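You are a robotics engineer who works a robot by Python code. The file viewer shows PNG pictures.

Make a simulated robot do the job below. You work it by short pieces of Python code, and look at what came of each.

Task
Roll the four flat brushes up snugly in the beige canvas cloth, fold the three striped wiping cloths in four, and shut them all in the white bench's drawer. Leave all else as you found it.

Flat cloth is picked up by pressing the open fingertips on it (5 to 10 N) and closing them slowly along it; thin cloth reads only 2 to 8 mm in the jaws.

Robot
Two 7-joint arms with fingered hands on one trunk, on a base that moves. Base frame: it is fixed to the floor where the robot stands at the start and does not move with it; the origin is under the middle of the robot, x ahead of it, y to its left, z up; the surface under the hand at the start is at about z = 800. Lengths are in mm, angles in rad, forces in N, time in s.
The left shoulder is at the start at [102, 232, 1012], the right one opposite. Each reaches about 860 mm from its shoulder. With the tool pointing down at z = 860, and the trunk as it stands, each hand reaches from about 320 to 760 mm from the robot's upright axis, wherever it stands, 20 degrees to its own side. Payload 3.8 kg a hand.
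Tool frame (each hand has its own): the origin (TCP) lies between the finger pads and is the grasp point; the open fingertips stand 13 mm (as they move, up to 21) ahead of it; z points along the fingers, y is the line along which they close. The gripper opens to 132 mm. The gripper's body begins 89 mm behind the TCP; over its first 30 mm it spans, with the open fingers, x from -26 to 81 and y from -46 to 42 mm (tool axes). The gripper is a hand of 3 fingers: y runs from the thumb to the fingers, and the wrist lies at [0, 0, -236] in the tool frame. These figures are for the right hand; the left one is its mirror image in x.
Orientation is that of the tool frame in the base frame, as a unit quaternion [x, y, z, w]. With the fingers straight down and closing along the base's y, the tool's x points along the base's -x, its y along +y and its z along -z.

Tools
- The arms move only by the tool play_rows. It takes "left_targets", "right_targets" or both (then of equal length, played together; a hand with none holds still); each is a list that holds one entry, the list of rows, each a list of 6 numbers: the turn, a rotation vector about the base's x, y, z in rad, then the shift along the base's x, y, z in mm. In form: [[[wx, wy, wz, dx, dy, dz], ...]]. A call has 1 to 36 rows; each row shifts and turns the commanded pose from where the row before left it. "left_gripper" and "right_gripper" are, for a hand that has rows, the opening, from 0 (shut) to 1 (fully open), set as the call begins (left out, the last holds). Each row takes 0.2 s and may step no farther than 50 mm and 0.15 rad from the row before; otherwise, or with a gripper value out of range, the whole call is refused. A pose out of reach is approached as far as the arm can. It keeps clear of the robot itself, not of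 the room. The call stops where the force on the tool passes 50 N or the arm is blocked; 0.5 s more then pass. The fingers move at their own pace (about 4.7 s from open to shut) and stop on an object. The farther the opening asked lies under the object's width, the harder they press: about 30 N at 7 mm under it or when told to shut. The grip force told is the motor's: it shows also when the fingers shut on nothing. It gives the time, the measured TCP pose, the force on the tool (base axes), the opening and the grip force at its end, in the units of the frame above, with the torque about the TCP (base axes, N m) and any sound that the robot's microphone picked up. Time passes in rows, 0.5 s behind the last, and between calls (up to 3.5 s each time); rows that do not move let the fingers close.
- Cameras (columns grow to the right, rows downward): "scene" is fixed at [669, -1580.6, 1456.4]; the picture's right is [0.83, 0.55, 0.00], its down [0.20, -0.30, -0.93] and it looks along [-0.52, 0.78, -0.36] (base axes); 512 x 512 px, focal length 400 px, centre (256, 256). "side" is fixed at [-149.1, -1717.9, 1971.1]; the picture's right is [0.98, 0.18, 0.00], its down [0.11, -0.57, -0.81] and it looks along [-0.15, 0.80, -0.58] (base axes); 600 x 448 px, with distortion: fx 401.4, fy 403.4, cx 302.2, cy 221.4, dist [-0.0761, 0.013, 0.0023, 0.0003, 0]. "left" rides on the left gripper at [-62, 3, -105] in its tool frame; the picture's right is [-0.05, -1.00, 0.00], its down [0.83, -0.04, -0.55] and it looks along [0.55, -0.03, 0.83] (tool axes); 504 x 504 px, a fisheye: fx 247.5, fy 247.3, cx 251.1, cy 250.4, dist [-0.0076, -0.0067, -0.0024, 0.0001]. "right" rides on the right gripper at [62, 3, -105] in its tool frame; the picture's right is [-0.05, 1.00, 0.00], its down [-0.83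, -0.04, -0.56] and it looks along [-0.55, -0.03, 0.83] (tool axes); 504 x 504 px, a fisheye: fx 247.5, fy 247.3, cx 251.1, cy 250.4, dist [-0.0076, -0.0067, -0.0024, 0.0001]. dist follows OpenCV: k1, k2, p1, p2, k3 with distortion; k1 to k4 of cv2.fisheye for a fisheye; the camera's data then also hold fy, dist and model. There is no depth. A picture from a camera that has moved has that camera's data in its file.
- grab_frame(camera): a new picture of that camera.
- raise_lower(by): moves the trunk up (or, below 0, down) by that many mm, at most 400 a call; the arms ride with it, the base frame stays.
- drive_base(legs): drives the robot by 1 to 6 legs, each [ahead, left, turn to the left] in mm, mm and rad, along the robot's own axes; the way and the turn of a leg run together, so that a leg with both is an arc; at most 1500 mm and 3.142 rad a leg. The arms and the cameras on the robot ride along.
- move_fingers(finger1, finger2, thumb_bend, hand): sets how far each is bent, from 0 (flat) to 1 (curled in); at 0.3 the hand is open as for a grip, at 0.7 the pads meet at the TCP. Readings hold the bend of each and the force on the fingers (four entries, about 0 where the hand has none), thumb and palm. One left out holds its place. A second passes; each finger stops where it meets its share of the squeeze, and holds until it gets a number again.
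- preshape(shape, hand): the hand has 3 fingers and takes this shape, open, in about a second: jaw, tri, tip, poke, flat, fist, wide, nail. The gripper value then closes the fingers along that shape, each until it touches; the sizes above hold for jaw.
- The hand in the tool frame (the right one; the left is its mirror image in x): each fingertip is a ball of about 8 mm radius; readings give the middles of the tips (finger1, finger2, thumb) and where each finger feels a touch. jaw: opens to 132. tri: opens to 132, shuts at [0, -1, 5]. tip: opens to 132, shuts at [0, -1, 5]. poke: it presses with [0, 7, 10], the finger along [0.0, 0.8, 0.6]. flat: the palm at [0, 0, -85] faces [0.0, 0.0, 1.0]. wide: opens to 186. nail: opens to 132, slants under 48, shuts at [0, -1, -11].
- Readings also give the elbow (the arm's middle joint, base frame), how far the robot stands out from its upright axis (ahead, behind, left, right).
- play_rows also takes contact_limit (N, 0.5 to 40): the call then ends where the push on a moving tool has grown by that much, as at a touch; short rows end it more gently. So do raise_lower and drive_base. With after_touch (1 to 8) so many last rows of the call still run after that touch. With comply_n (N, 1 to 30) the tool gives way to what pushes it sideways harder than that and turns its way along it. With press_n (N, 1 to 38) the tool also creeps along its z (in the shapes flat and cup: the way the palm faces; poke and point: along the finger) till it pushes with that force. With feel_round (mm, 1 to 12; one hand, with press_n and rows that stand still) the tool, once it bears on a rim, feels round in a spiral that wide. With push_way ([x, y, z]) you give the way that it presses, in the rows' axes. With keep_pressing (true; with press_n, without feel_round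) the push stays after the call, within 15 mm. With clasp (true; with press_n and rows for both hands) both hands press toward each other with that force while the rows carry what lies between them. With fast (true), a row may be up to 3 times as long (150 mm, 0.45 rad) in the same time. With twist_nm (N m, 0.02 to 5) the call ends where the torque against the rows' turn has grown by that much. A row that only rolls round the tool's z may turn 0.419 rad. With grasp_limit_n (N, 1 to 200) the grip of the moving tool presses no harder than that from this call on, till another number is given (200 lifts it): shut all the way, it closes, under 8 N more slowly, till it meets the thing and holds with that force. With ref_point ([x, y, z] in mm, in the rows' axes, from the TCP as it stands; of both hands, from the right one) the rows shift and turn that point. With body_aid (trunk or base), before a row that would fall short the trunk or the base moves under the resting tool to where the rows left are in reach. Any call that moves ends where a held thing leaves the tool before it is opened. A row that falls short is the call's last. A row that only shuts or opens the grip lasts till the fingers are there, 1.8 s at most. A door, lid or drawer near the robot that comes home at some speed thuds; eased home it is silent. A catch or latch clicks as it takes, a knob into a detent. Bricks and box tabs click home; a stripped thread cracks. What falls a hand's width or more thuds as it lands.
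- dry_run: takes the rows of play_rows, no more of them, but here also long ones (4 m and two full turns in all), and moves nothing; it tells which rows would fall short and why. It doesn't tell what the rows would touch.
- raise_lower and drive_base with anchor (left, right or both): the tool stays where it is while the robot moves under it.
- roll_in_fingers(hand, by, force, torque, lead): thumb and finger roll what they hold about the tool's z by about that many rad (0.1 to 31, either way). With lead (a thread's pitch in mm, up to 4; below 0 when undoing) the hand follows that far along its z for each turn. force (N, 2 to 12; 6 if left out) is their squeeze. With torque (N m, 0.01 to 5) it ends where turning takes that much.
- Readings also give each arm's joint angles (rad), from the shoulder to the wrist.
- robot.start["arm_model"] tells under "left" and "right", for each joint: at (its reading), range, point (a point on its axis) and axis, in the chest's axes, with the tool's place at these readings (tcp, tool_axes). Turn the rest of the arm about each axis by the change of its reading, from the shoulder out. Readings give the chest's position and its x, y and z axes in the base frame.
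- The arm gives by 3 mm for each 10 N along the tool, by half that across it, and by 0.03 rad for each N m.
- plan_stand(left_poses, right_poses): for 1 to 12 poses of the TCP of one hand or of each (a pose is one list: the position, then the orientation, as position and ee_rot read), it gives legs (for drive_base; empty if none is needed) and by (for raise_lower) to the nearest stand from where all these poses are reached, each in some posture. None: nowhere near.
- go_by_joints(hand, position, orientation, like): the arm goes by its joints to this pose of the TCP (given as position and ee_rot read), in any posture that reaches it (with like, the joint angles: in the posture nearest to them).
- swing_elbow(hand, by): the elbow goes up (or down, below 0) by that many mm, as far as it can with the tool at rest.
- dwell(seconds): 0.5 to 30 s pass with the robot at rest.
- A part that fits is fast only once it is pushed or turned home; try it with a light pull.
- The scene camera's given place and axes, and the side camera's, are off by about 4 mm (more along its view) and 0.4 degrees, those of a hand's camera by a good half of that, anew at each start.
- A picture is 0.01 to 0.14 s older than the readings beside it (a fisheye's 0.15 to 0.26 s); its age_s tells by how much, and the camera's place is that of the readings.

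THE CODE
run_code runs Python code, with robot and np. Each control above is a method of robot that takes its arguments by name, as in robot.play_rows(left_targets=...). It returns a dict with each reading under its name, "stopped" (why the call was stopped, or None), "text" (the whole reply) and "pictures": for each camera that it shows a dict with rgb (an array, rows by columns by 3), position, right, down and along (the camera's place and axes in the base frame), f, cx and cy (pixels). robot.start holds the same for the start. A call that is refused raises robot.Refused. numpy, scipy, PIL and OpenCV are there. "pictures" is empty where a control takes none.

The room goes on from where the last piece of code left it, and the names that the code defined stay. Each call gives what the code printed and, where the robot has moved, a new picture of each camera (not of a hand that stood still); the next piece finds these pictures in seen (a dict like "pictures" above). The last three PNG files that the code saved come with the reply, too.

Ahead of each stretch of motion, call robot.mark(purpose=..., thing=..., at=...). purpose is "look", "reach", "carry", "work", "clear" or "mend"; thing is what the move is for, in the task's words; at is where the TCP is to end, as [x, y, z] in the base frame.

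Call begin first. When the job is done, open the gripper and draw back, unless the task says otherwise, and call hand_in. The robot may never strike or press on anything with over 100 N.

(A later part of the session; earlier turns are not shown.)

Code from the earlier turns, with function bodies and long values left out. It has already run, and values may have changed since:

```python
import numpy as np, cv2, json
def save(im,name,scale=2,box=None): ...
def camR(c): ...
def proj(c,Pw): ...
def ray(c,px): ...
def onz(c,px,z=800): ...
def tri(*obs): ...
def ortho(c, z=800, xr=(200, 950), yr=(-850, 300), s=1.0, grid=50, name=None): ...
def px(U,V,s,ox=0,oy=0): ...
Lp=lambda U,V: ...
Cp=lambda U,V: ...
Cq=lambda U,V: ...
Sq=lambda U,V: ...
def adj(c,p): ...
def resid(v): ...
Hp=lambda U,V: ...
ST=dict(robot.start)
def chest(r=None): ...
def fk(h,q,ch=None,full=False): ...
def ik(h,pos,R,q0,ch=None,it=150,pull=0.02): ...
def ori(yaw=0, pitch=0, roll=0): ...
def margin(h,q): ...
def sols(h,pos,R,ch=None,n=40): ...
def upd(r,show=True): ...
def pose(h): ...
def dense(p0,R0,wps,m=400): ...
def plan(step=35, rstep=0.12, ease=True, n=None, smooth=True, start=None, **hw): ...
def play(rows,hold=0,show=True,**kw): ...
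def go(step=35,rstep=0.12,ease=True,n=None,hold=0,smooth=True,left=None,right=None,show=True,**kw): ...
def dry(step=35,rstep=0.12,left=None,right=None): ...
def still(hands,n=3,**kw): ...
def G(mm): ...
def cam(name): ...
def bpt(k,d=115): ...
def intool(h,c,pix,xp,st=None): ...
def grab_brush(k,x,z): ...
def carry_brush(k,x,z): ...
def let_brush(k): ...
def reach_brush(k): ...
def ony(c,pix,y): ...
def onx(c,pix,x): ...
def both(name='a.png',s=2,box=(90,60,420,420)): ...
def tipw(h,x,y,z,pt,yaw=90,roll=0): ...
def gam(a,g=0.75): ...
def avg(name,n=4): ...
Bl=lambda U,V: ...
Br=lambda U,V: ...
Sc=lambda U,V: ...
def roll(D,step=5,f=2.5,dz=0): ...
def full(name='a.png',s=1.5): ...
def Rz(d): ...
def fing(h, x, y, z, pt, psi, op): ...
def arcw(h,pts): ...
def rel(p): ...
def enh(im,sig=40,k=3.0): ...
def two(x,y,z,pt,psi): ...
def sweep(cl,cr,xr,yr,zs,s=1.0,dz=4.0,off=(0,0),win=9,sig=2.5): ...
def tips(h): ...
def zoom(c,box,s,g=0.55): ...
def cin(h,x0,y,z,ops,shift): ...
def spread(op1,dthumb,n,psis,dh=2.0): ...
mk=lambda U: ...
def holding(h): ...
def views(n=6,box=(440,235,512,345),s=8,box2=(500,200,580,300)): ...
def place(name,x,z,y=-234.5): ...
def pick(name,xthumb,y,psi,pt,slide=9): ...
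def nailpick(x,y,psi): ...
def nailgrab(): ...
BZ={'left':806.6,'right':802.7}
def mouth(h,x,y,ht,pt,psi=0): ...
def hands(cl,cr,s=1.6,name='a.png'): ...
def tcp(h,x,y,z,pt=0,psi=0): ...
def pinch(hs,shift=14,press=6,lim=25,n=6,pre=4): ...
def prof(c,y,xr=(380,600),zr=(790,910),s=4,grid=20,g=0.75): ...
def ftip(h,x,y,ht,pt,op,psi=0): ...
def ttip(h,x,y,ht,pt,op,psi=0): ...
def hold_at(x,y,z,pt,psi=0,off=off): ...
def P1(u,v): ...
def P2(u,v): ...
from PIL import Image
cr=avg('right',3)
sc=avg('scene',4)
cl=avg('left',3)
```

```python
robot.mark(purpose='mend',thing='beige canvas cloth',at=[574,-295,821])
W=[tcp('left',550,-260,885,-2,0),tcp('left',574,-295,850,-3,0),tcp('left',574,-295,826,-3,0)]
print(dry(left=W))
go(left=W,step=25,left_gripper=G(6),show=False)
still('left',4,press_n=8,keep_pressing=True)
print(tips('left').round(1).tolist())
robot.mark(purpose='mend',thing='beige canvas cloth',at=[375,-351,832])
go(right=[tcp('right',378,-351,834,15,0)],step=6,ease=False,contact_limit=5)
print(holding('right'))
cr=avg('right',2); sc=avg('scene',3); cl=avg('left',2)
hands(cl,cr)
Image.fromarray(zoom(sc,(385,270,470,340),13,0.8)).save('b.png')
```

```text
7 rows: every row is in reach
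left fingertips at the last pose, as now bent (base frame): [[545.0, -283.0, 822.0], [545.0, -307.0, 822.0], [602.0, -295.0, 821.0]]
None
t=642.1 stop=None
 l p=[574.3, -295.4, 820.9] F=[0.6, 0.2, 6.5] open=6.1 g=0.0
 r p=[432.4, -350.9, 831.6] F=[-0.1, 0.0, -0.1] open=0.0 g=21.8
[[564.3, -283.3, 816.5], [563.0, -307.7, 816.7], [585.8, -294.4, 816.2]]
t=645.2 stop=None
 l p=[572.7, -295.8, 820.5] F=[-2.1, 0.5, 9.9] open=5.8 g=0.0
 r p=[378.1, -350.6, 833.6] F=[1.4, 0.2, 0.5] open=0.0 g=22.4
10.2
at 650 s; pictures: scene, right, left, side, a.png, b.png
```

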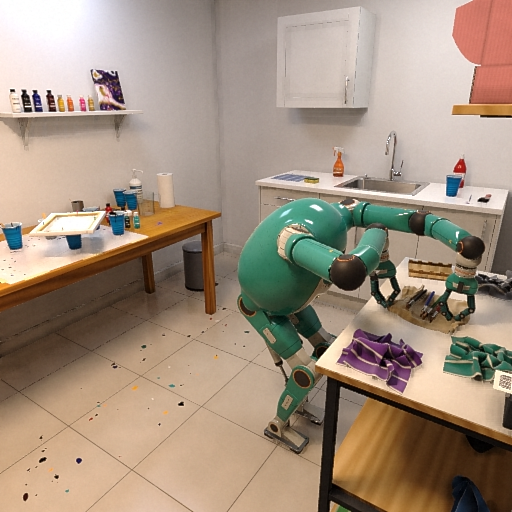

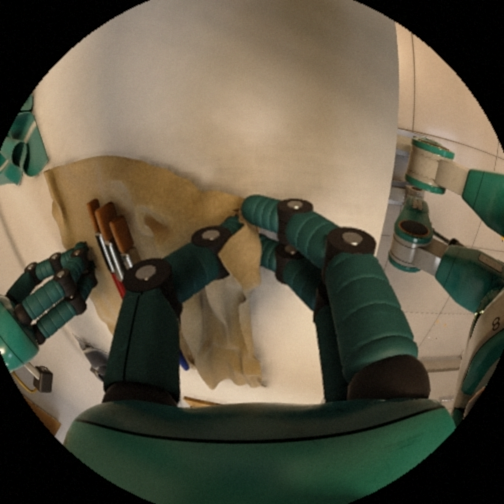

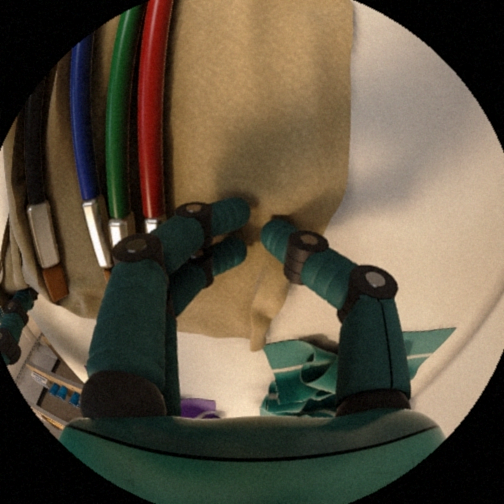

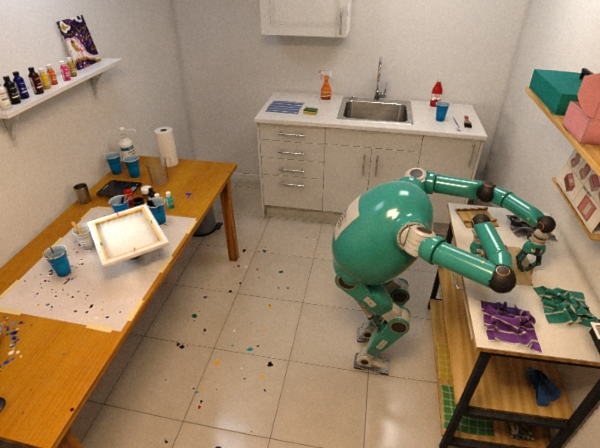

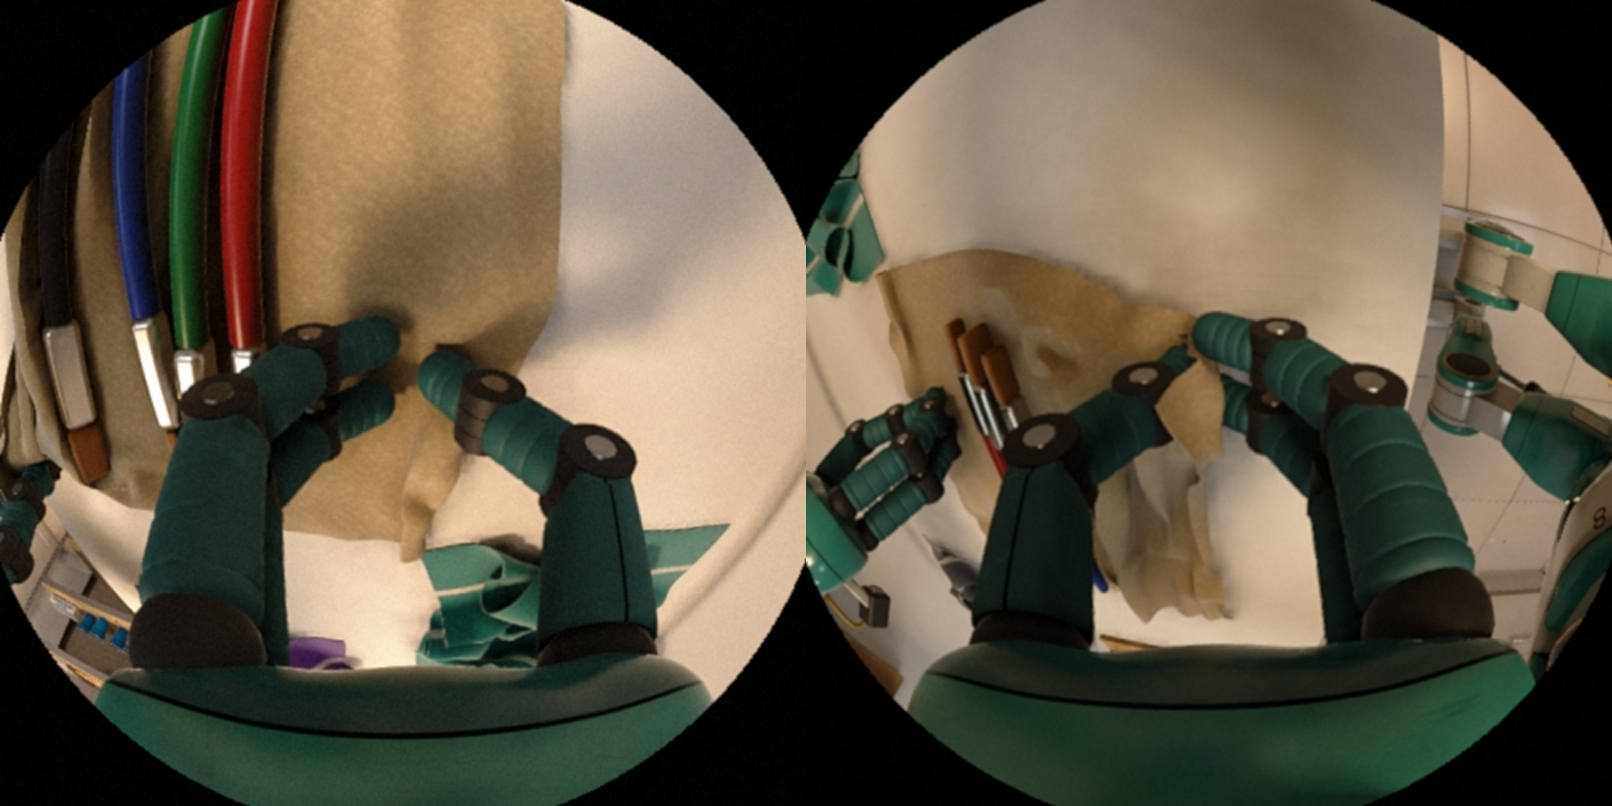

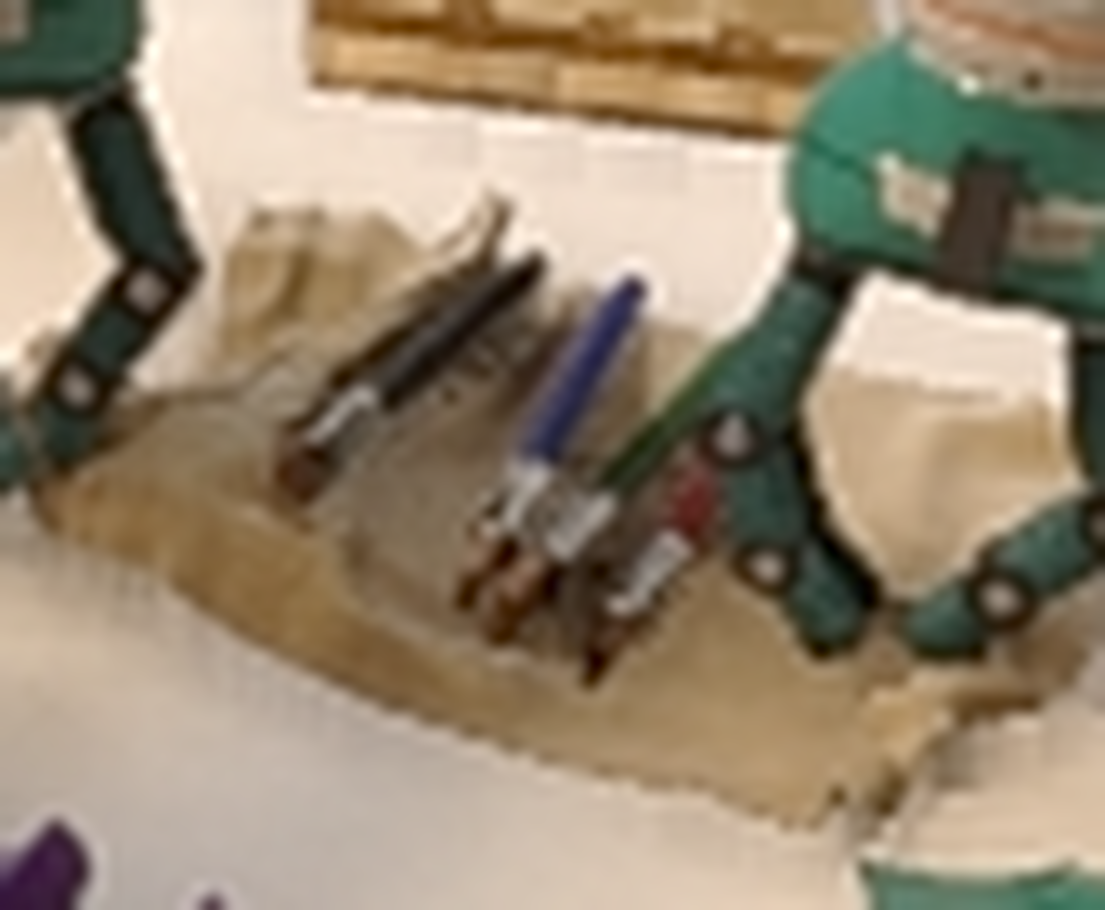

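```python
robot.mark(purpose='work',thing='beige canvas cloth',at=[440,-335,900])
go(right=[tcp('right',392,-348,862,15,0),tcp('right',415,-340,888,12,0),tcp('right',440,-332,900,10,0)],step=12)
print(holding('right'))
cr=avg('right',2); sc=avg('scene',3); cl=avg('left',2)
hands(cl,cr)
Image.fromarray(zoom(sc,(385,270,470,340),13,0.8)).save('b.png')
```

```text
t=653.2 stop=None
 l p=[572.6, -296.0, 821.2] F=[-2.0, 0.8, 8.9] open=4.6 g=0.1
 r p=[439.8, -331.8, 900.1] F=[-0.5, -0.2, -0.2] open=0.0 g=21.9
10.2
at 654 s; pictures: scene, right, side, a.png, b.png
```

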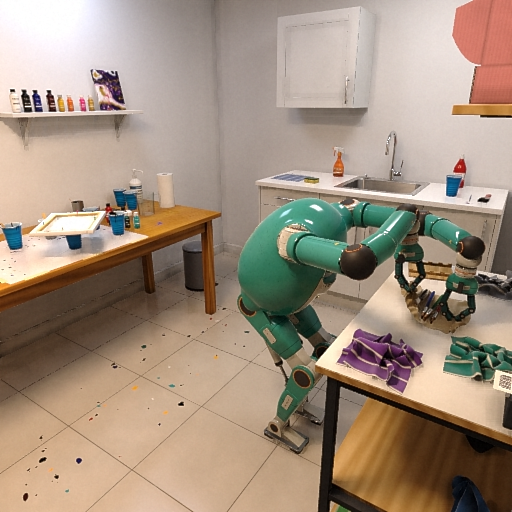

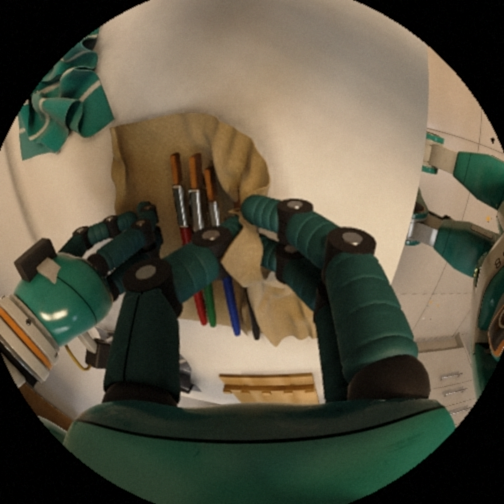

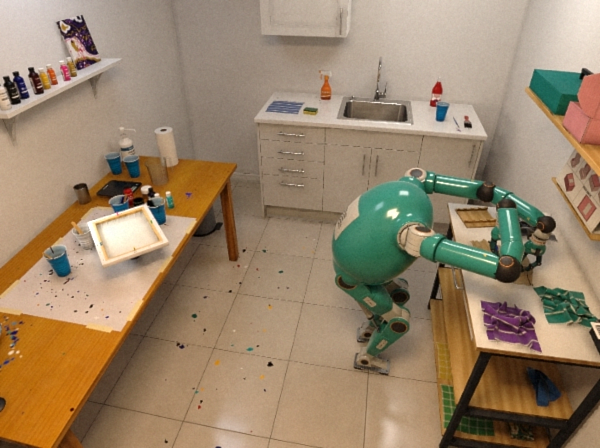

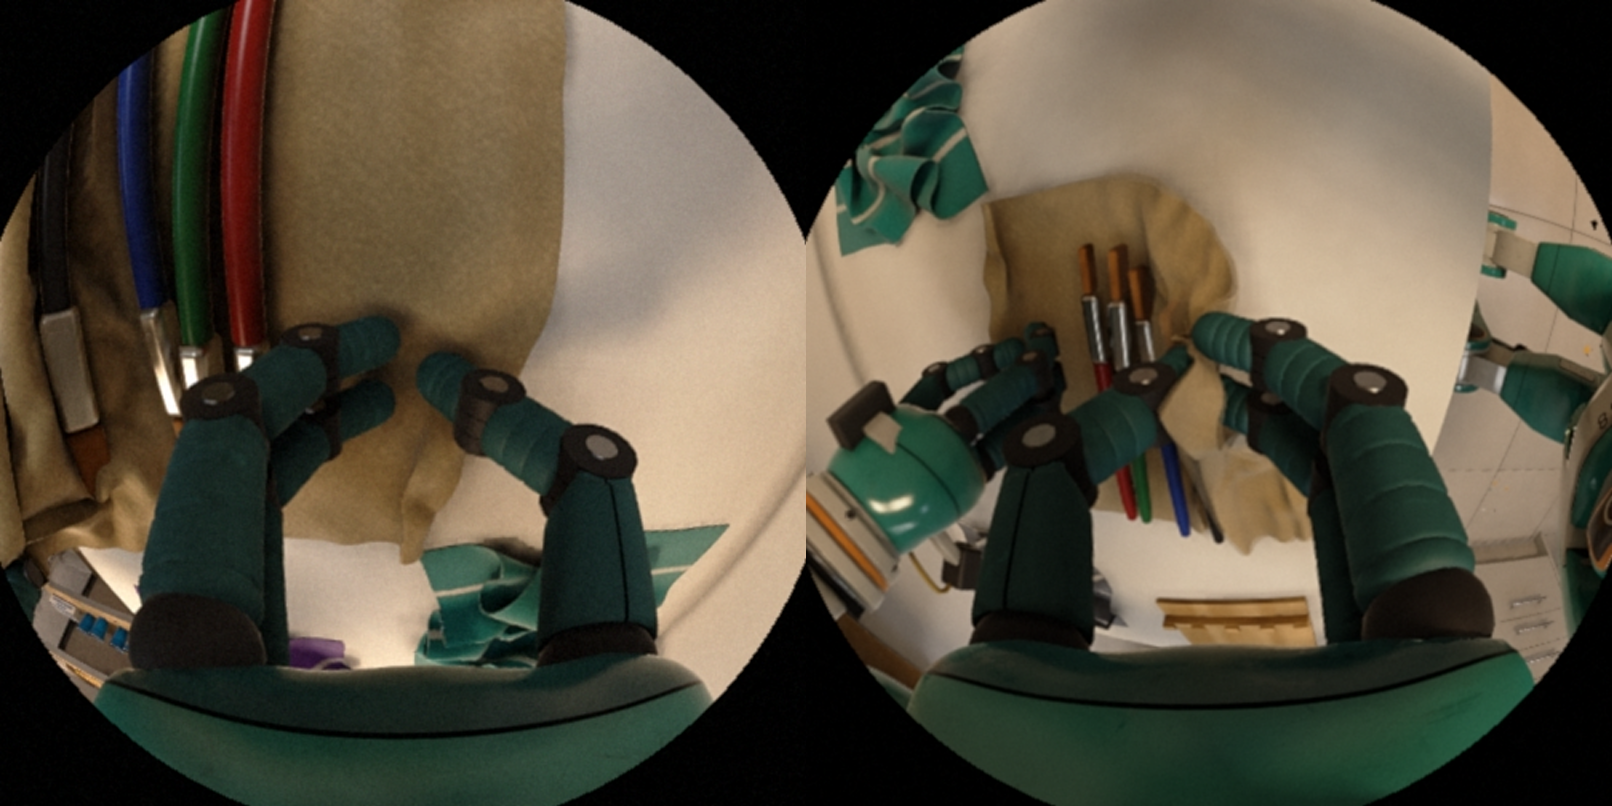

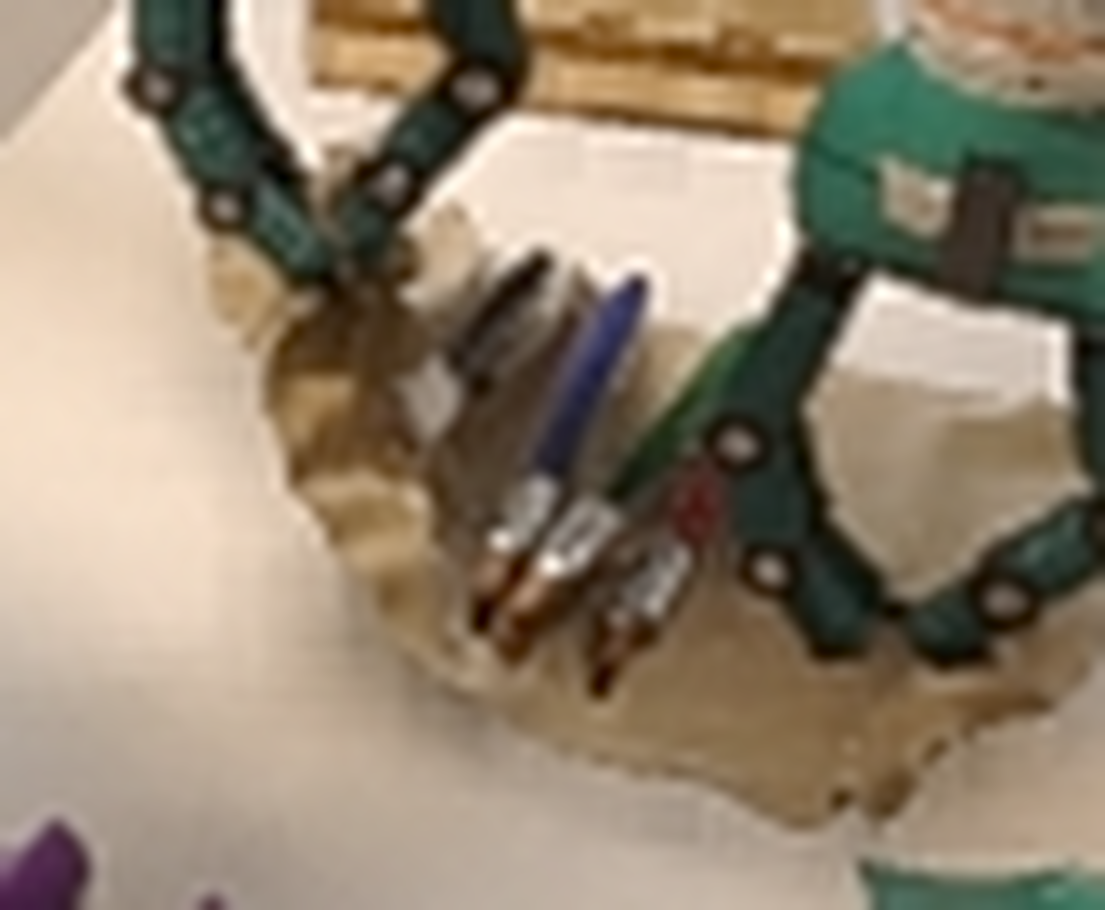

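```python
robot.mark(purpose='clear',thing='beige canvas cloth',at=[450,-345,905])
go(right=[tcp('right',408,-345,875,13,0),tcp('right',383,-351,845,15,0),tcp('right',378,-351,826,15,0)],step=16,show=False)
still('right',4,right_gripper=G(28),show=False)
go(right=[tcp('right',378,-352,862,12,0),tcp('right',440,-335,912,0,0)],left=[tcp('left',572,-285,868,0,0),tcp('left',530,-160,912,0,0)],step=28,left_gripper=G(60),right_gripper=G(60),hold=1)
cl=avg('left',3); cr=avg('right',3)
print(cl['position'],cr['position'])
o2=ortho(cl,z=812,xr=(330,650),yr=(-420,-70),s=3.2,grid=20,name='a.png')
o1=ortho(cr,z=808,xr=(330,650),yr=(-420,-70),s=3.2,grid=20,name='b.png')
```

```text
t=660.4 stop=None
 l p=[530.6, -159.1, 908.7] F=[-0.5, -0.1, 1.1] open=60.4 g=0.1
 r p=[440.8, -334.8, 911.4] F=[-0.4, -0.4, -0.1] open=59.7 g=0.0
[ 527.5  -96.9 1014.2] [ 437.4 -396.2 1015.8]
at 660 s; pictures: scene, right, left, side, a.png, b.png
```

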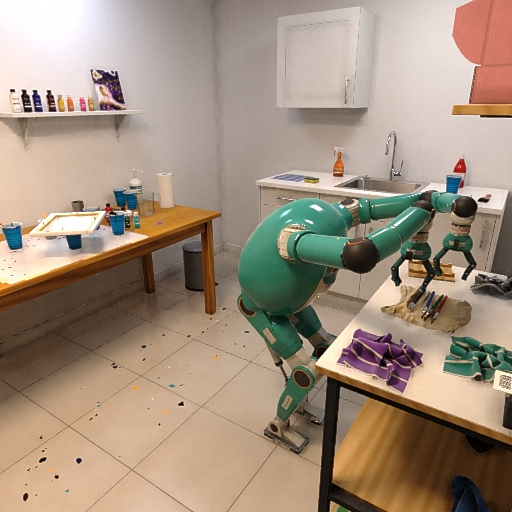

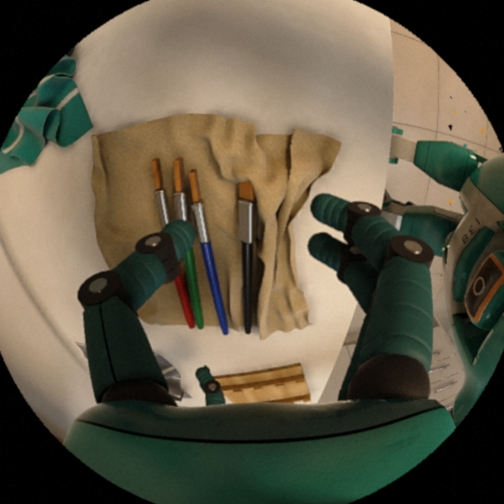

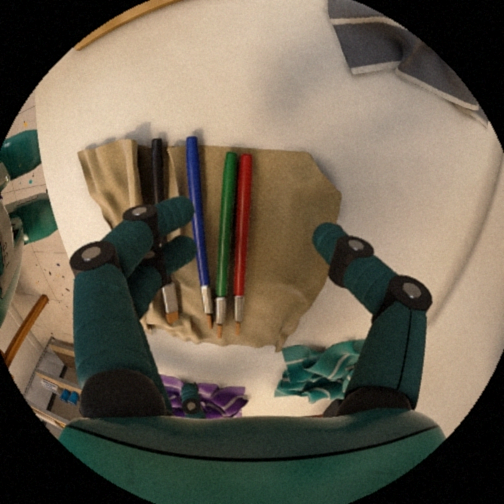

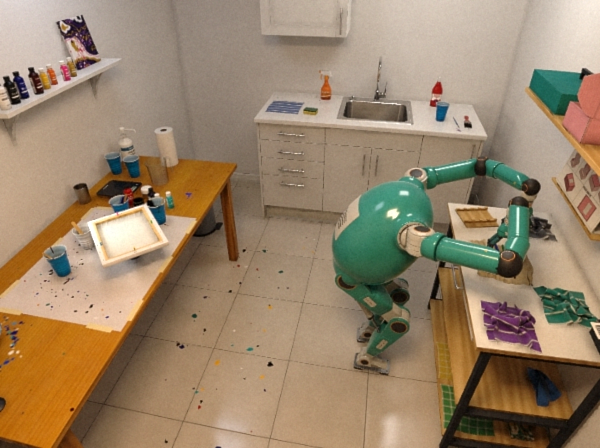

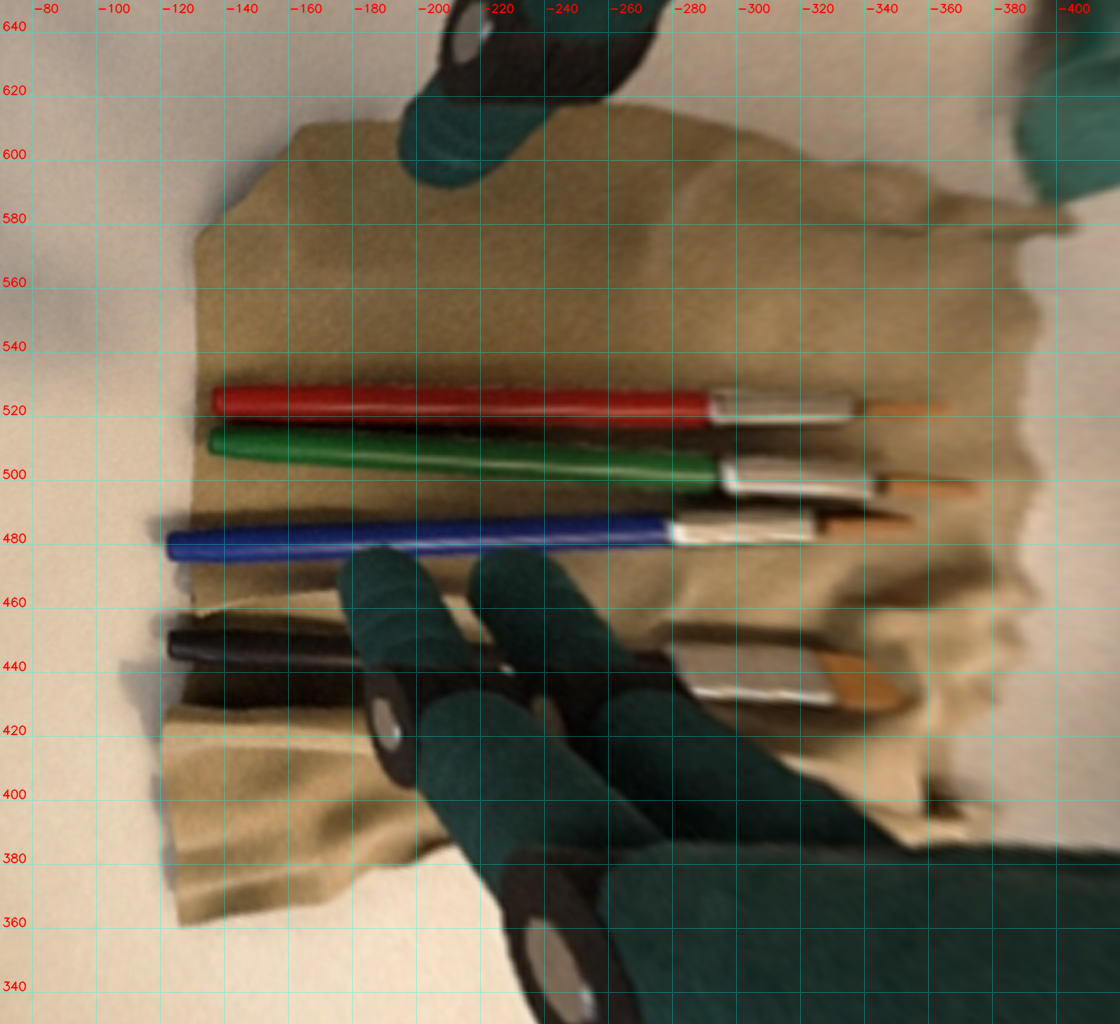

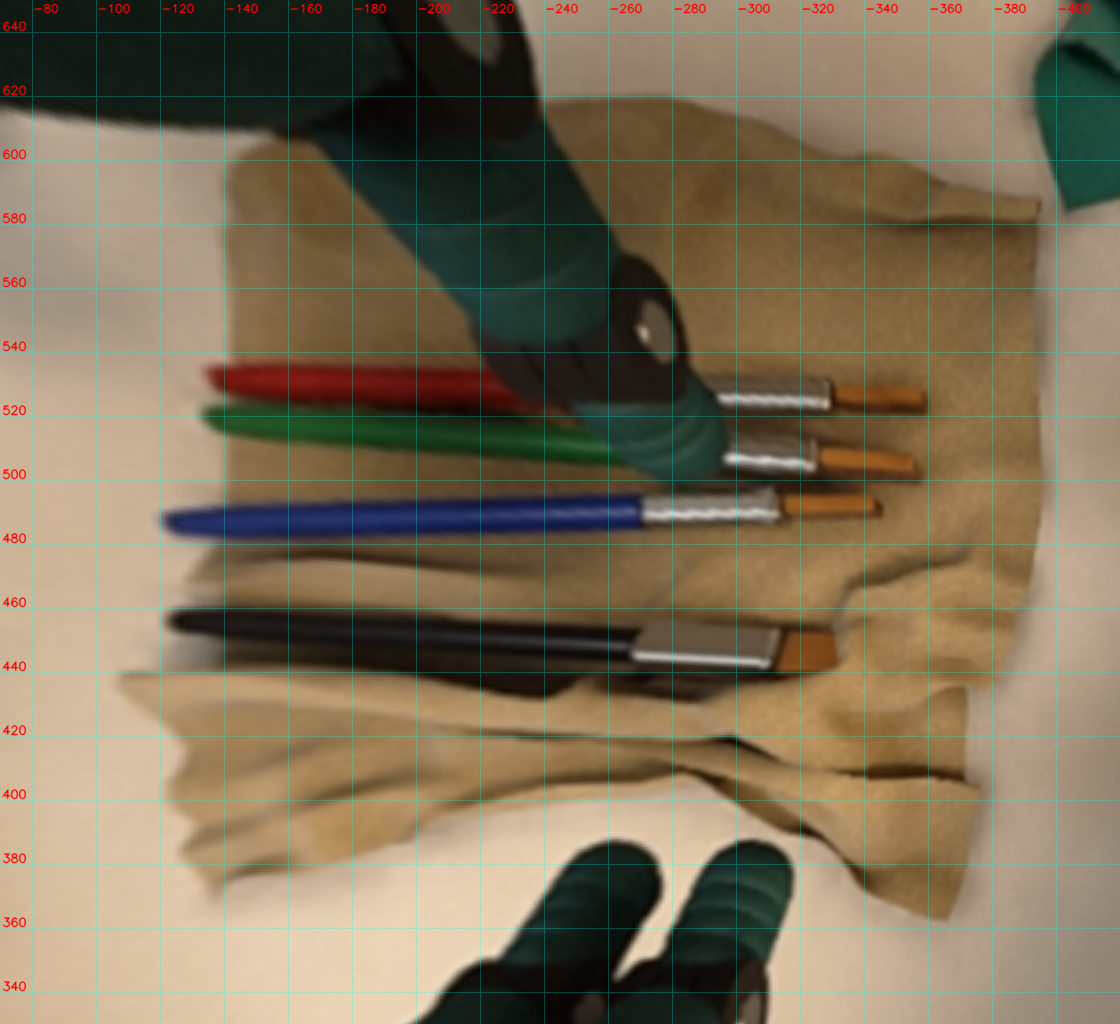

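```python
crA=cr; clA=cl
robot.mark(purpose='reach',thing='beige canvas cloth',at=[372,-340,875])
W=[ftip('right',352,-340,58,15,30)]; WL=[tcp('left',440,-140,905,5,0)]
print(dry(right=W+[ftip('right',345,-350,10,28,30)],left=WL+WL))
go(right=W,left=WL,step=25,right_gripper=G(30),left_gripper=G(30),hold=1)
cl=avg('left',6); cr=avg('right',6); sc=avg('scene',6)
print(cl['position'],cr['position'])
o2=ortho(cl,z=812,xr=(330,500),yr=(-420,-70),s=4.5,grid=20,name='a.png')
o1=ortho(cr,z=808,xr=(330,500),yr=(-420,-70),s=4.5,grid=20,name='b.png')
o1=ortho(crA,z=808,xr=(330,500),yr=(-420,-70),s=4.5,grid=20,name='c.png')
```

```text
7 rows: right hand would fall short: row 5, 6, 7 (row 5: joint 4 at its end (1 is at the shoulder); short by 9.0 mm and 0.052 rad; the last pose is in reach with the trunk moved by -100.0 mm; with body_aid the robot looks for a place from which the rows are in reach)
left fingertips at the last pose, as now bent (base frame): [[402.0, -128.0, 897.0], [402.0, -152.0, 897.0], [479.0, -140.0, 904.0]]
right fingertips at the last pose, as now bent (base frame): [[332.0, -362.0, 806.0], [332.0, -338.0, 806.0], [399.0, -350.0, 843.0]]
None
t=662.2 stop=None
 l p=[439.5, -139.7, 905.2] F=[-0.4, 0.2, 1.2] open=29.8 g=0.1
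 r p=[373.5, -340.2, 871.9] F=[-0.3, -0.1, -0.2] open=29.9 g=0.1
[ 427.   -77.3 1009.8] [ 343.4 -402.5  971.4]
at 662 s; pictures: scene, right, left, side, a.png, b.png, c.png
```

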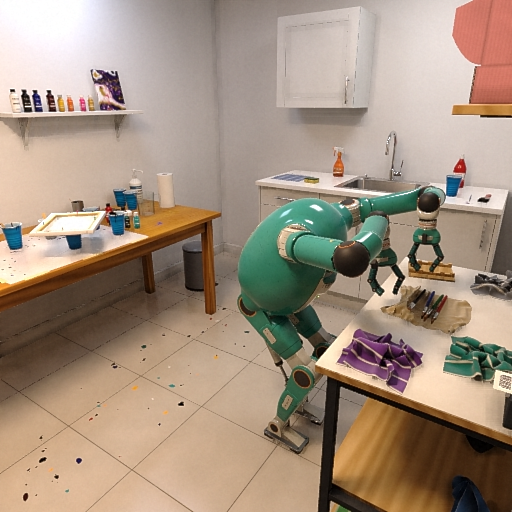

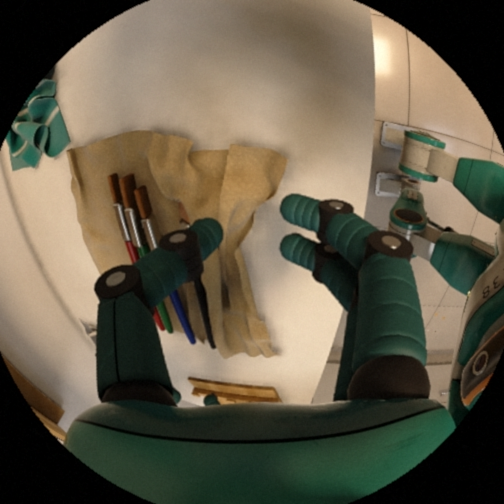

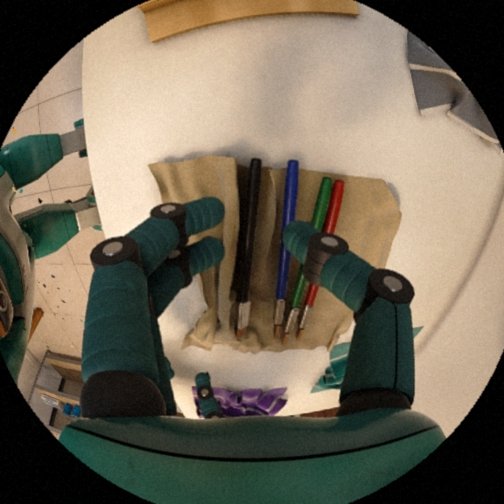

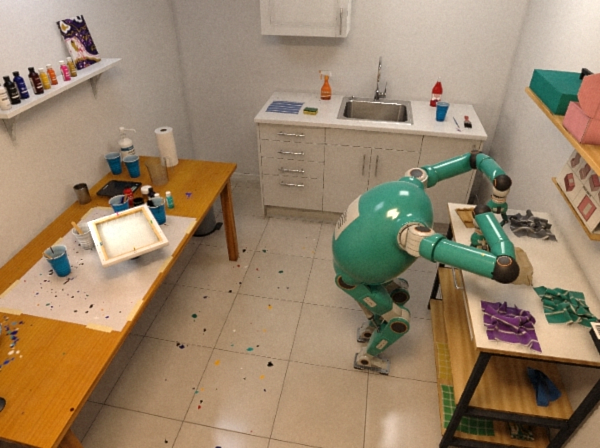

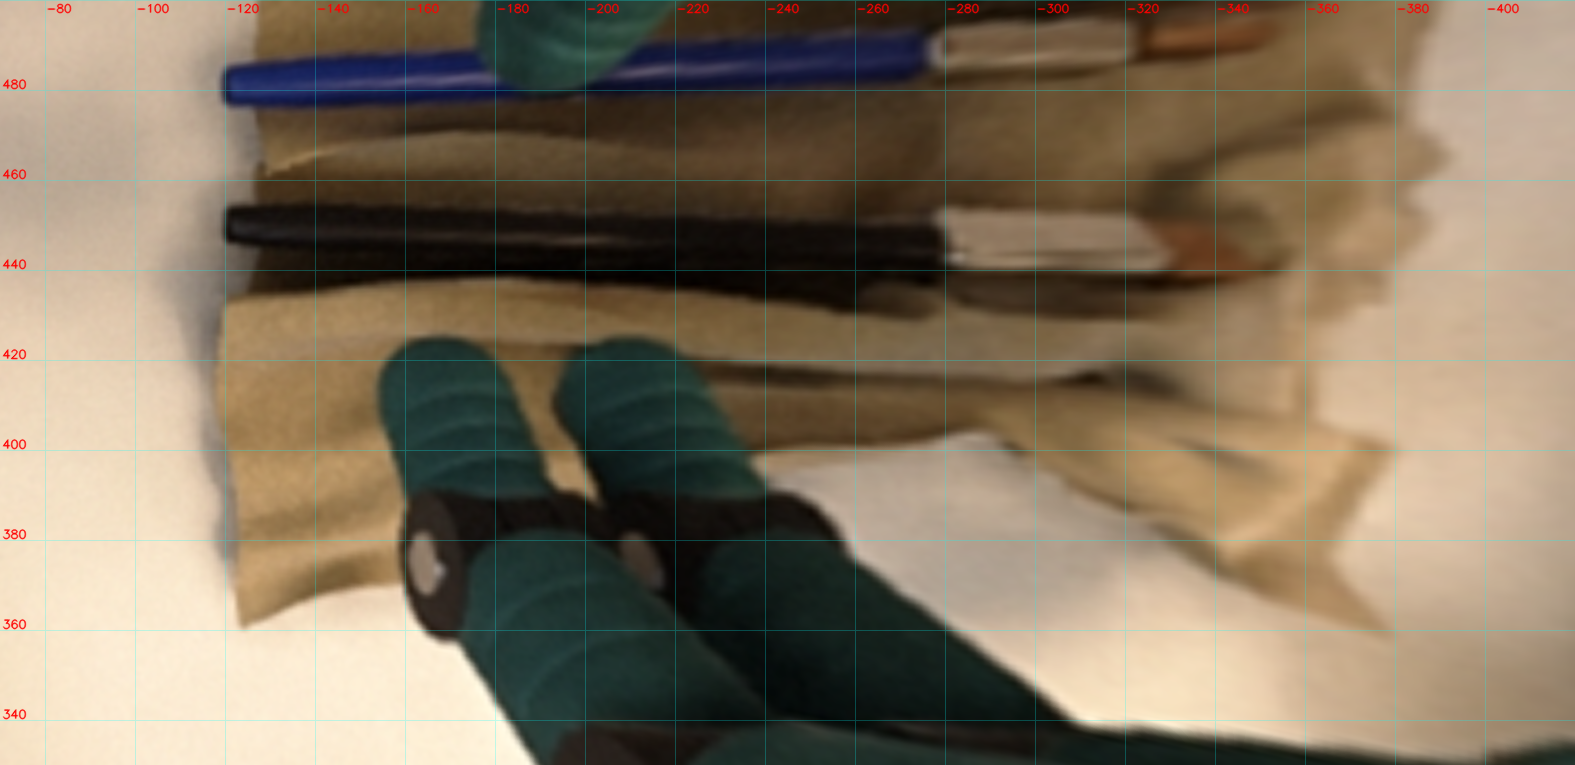

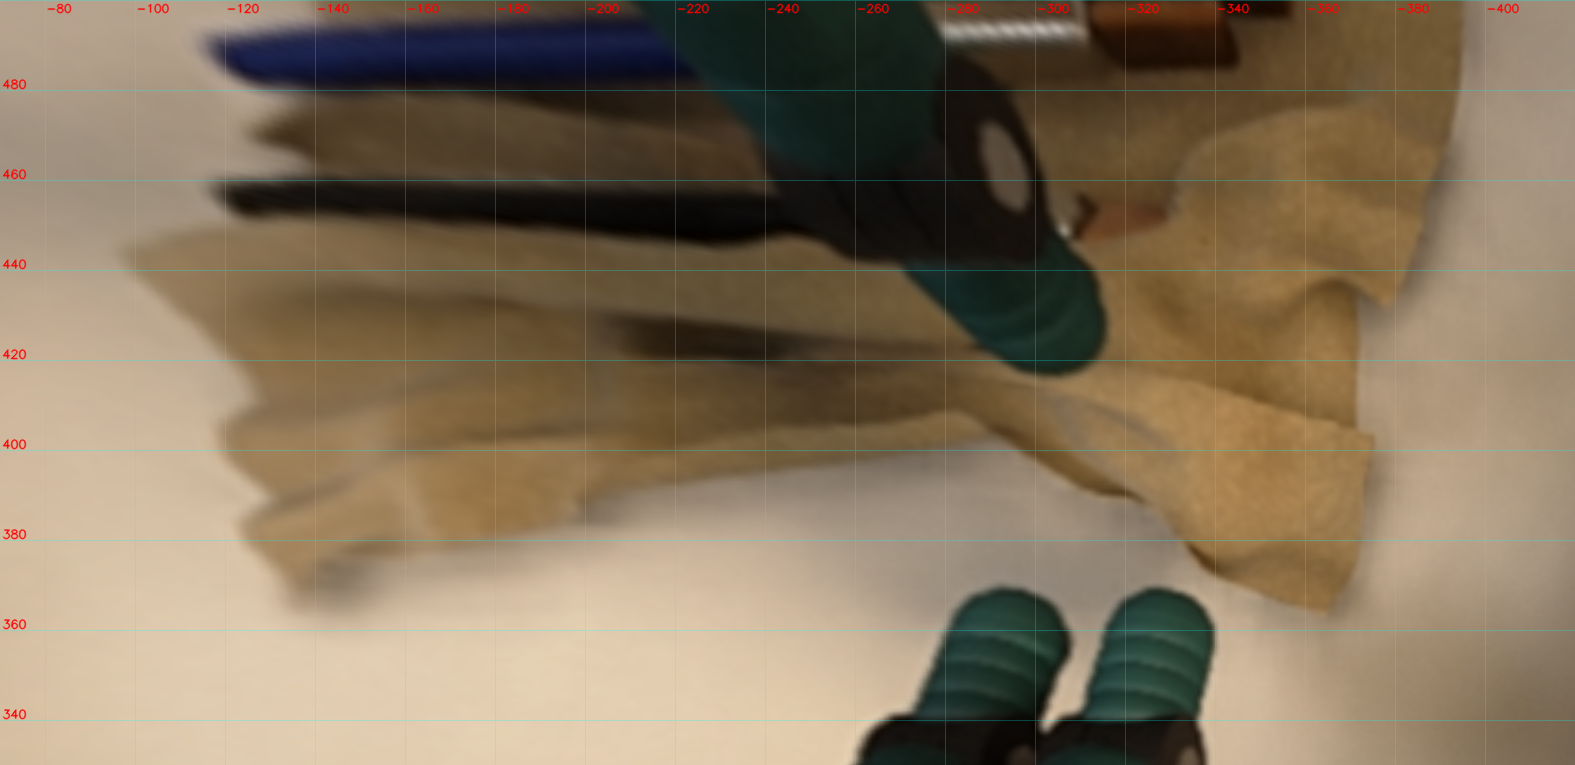

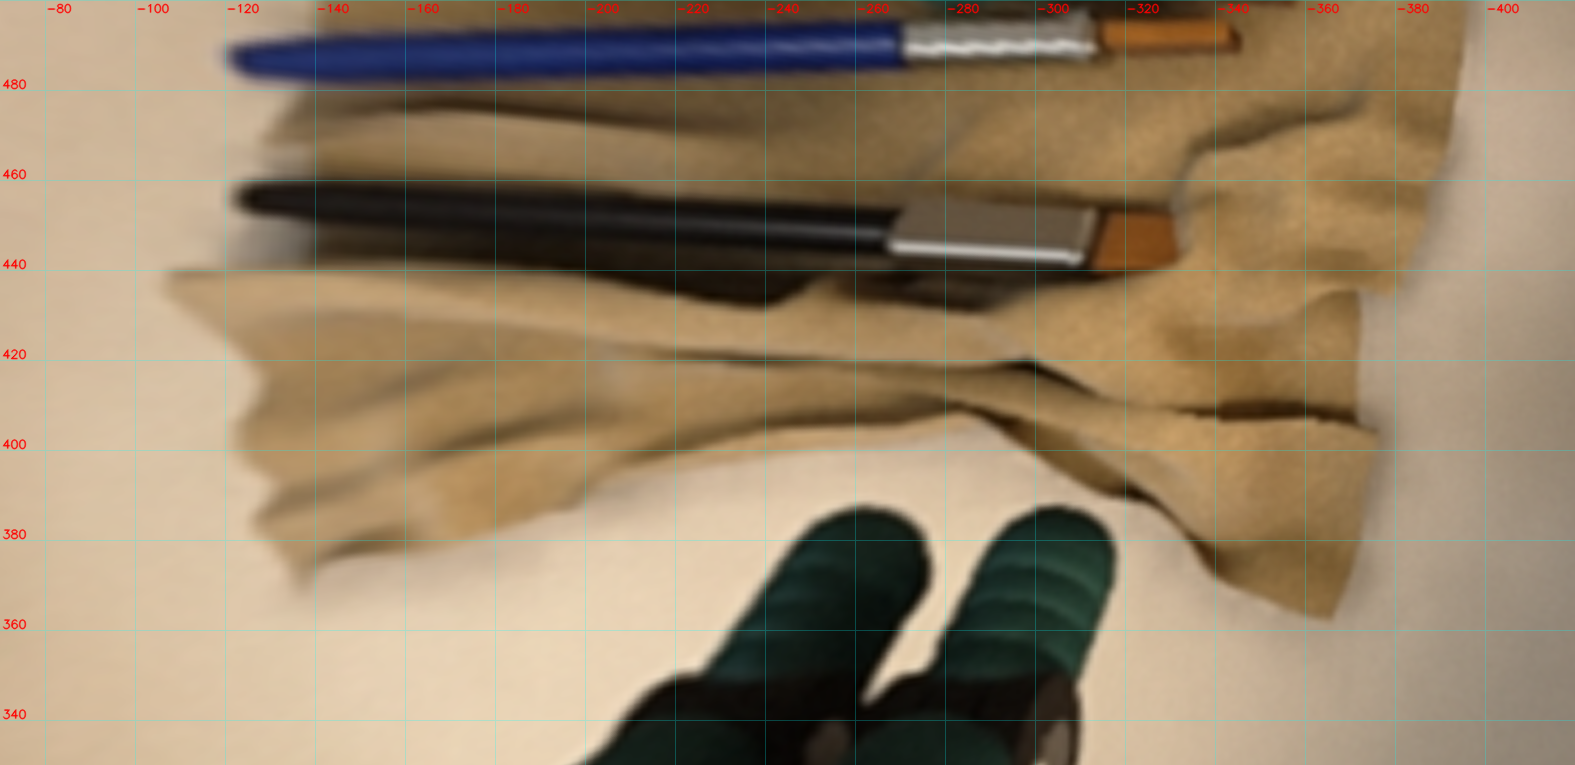

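```python
robot.mark(purpose='work',thing='beige canvas cloth',at=[570,-278,817])
WR=[tcp('right',470,-315,900,5,0),tcp('right',568,-278,865,-2,0),tcp('right',570,-278,821,-3,0)]
WL=[tcp('left',432,-170,900,10,0),ftip('left',412,-240,55,20,30),ftip('left',413,-245,16,20,30)]
print(dry(left=WL+[ftip('left',345,-238,10,8,30)],right=WR+WR[-1:]))
go(left=WL,right=WR,step=28,right_gripper=G(6),show=False)
still('right',3,press_n=9,keep_pressing=True,show=False)
print(tips('right').round(1).tolist(),ST['right_force'])
still('left',3,press_n=4,push_way=[0,0,-1],show=False)
print(tips('left').round(1).tolist(),ST['left_force'])
h0=tips('left')[:2,2].mean()-BZ['left']
go(left=[ftip('left',347,-237,h0,10,30)],n=9,ease=False,press_n=4,push_way=[0,0,-1])
print(tips('left').round(1).tolist())
cr=avg('right',2); sc=avg('scene',3); cl=avg('left',2)
hands(cl,cr)
Image.fromarray(zoom(sc,(375,270,470,340),12,0.8)).save('b.png')
```

```text
11 rows: every row is in reach
left fingertips at the last pose, as now bent (base frame): [[342.0, -227.0, 816.0], [342.0, -251.0, 816.0], [389.0, -238.0, 824.0]]
right fingertips at the last pose, as now bent (base frame): [[546.0, -289.0, 817.0], [546.0, -265.0, 817.0], [593.0, -277.0, 815.0]]
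None
[[559.2, -289.0, 809.9], [558.2, -265.6, 810.2], [580.8, -277.2, 812.4]] [1.2, -1.2, 8.4]
[[410.1, -232.9, 820.8], [410.2, -257.2, 819.8], [453.0, -244.9, 837.2]] [-0.7, 0.2, 1.8]
t=668.9 stop=None
 l p=[365.5, -237.2, 825.4] F=[-0.5, 0.2, 1.2] open=29.9 g=0.1
 r p=[569.2, -277.3, 816.4] F=[-1.5, -0.6, 9.9] open=7.8 g=0.1
[[344.2, -224.9, 817.0], [343.9, -249.2, 816.0], [389.2, -237.1, 825.5]]
at 669 s; pictures: scene, right, left, side, a.png, b.png
```

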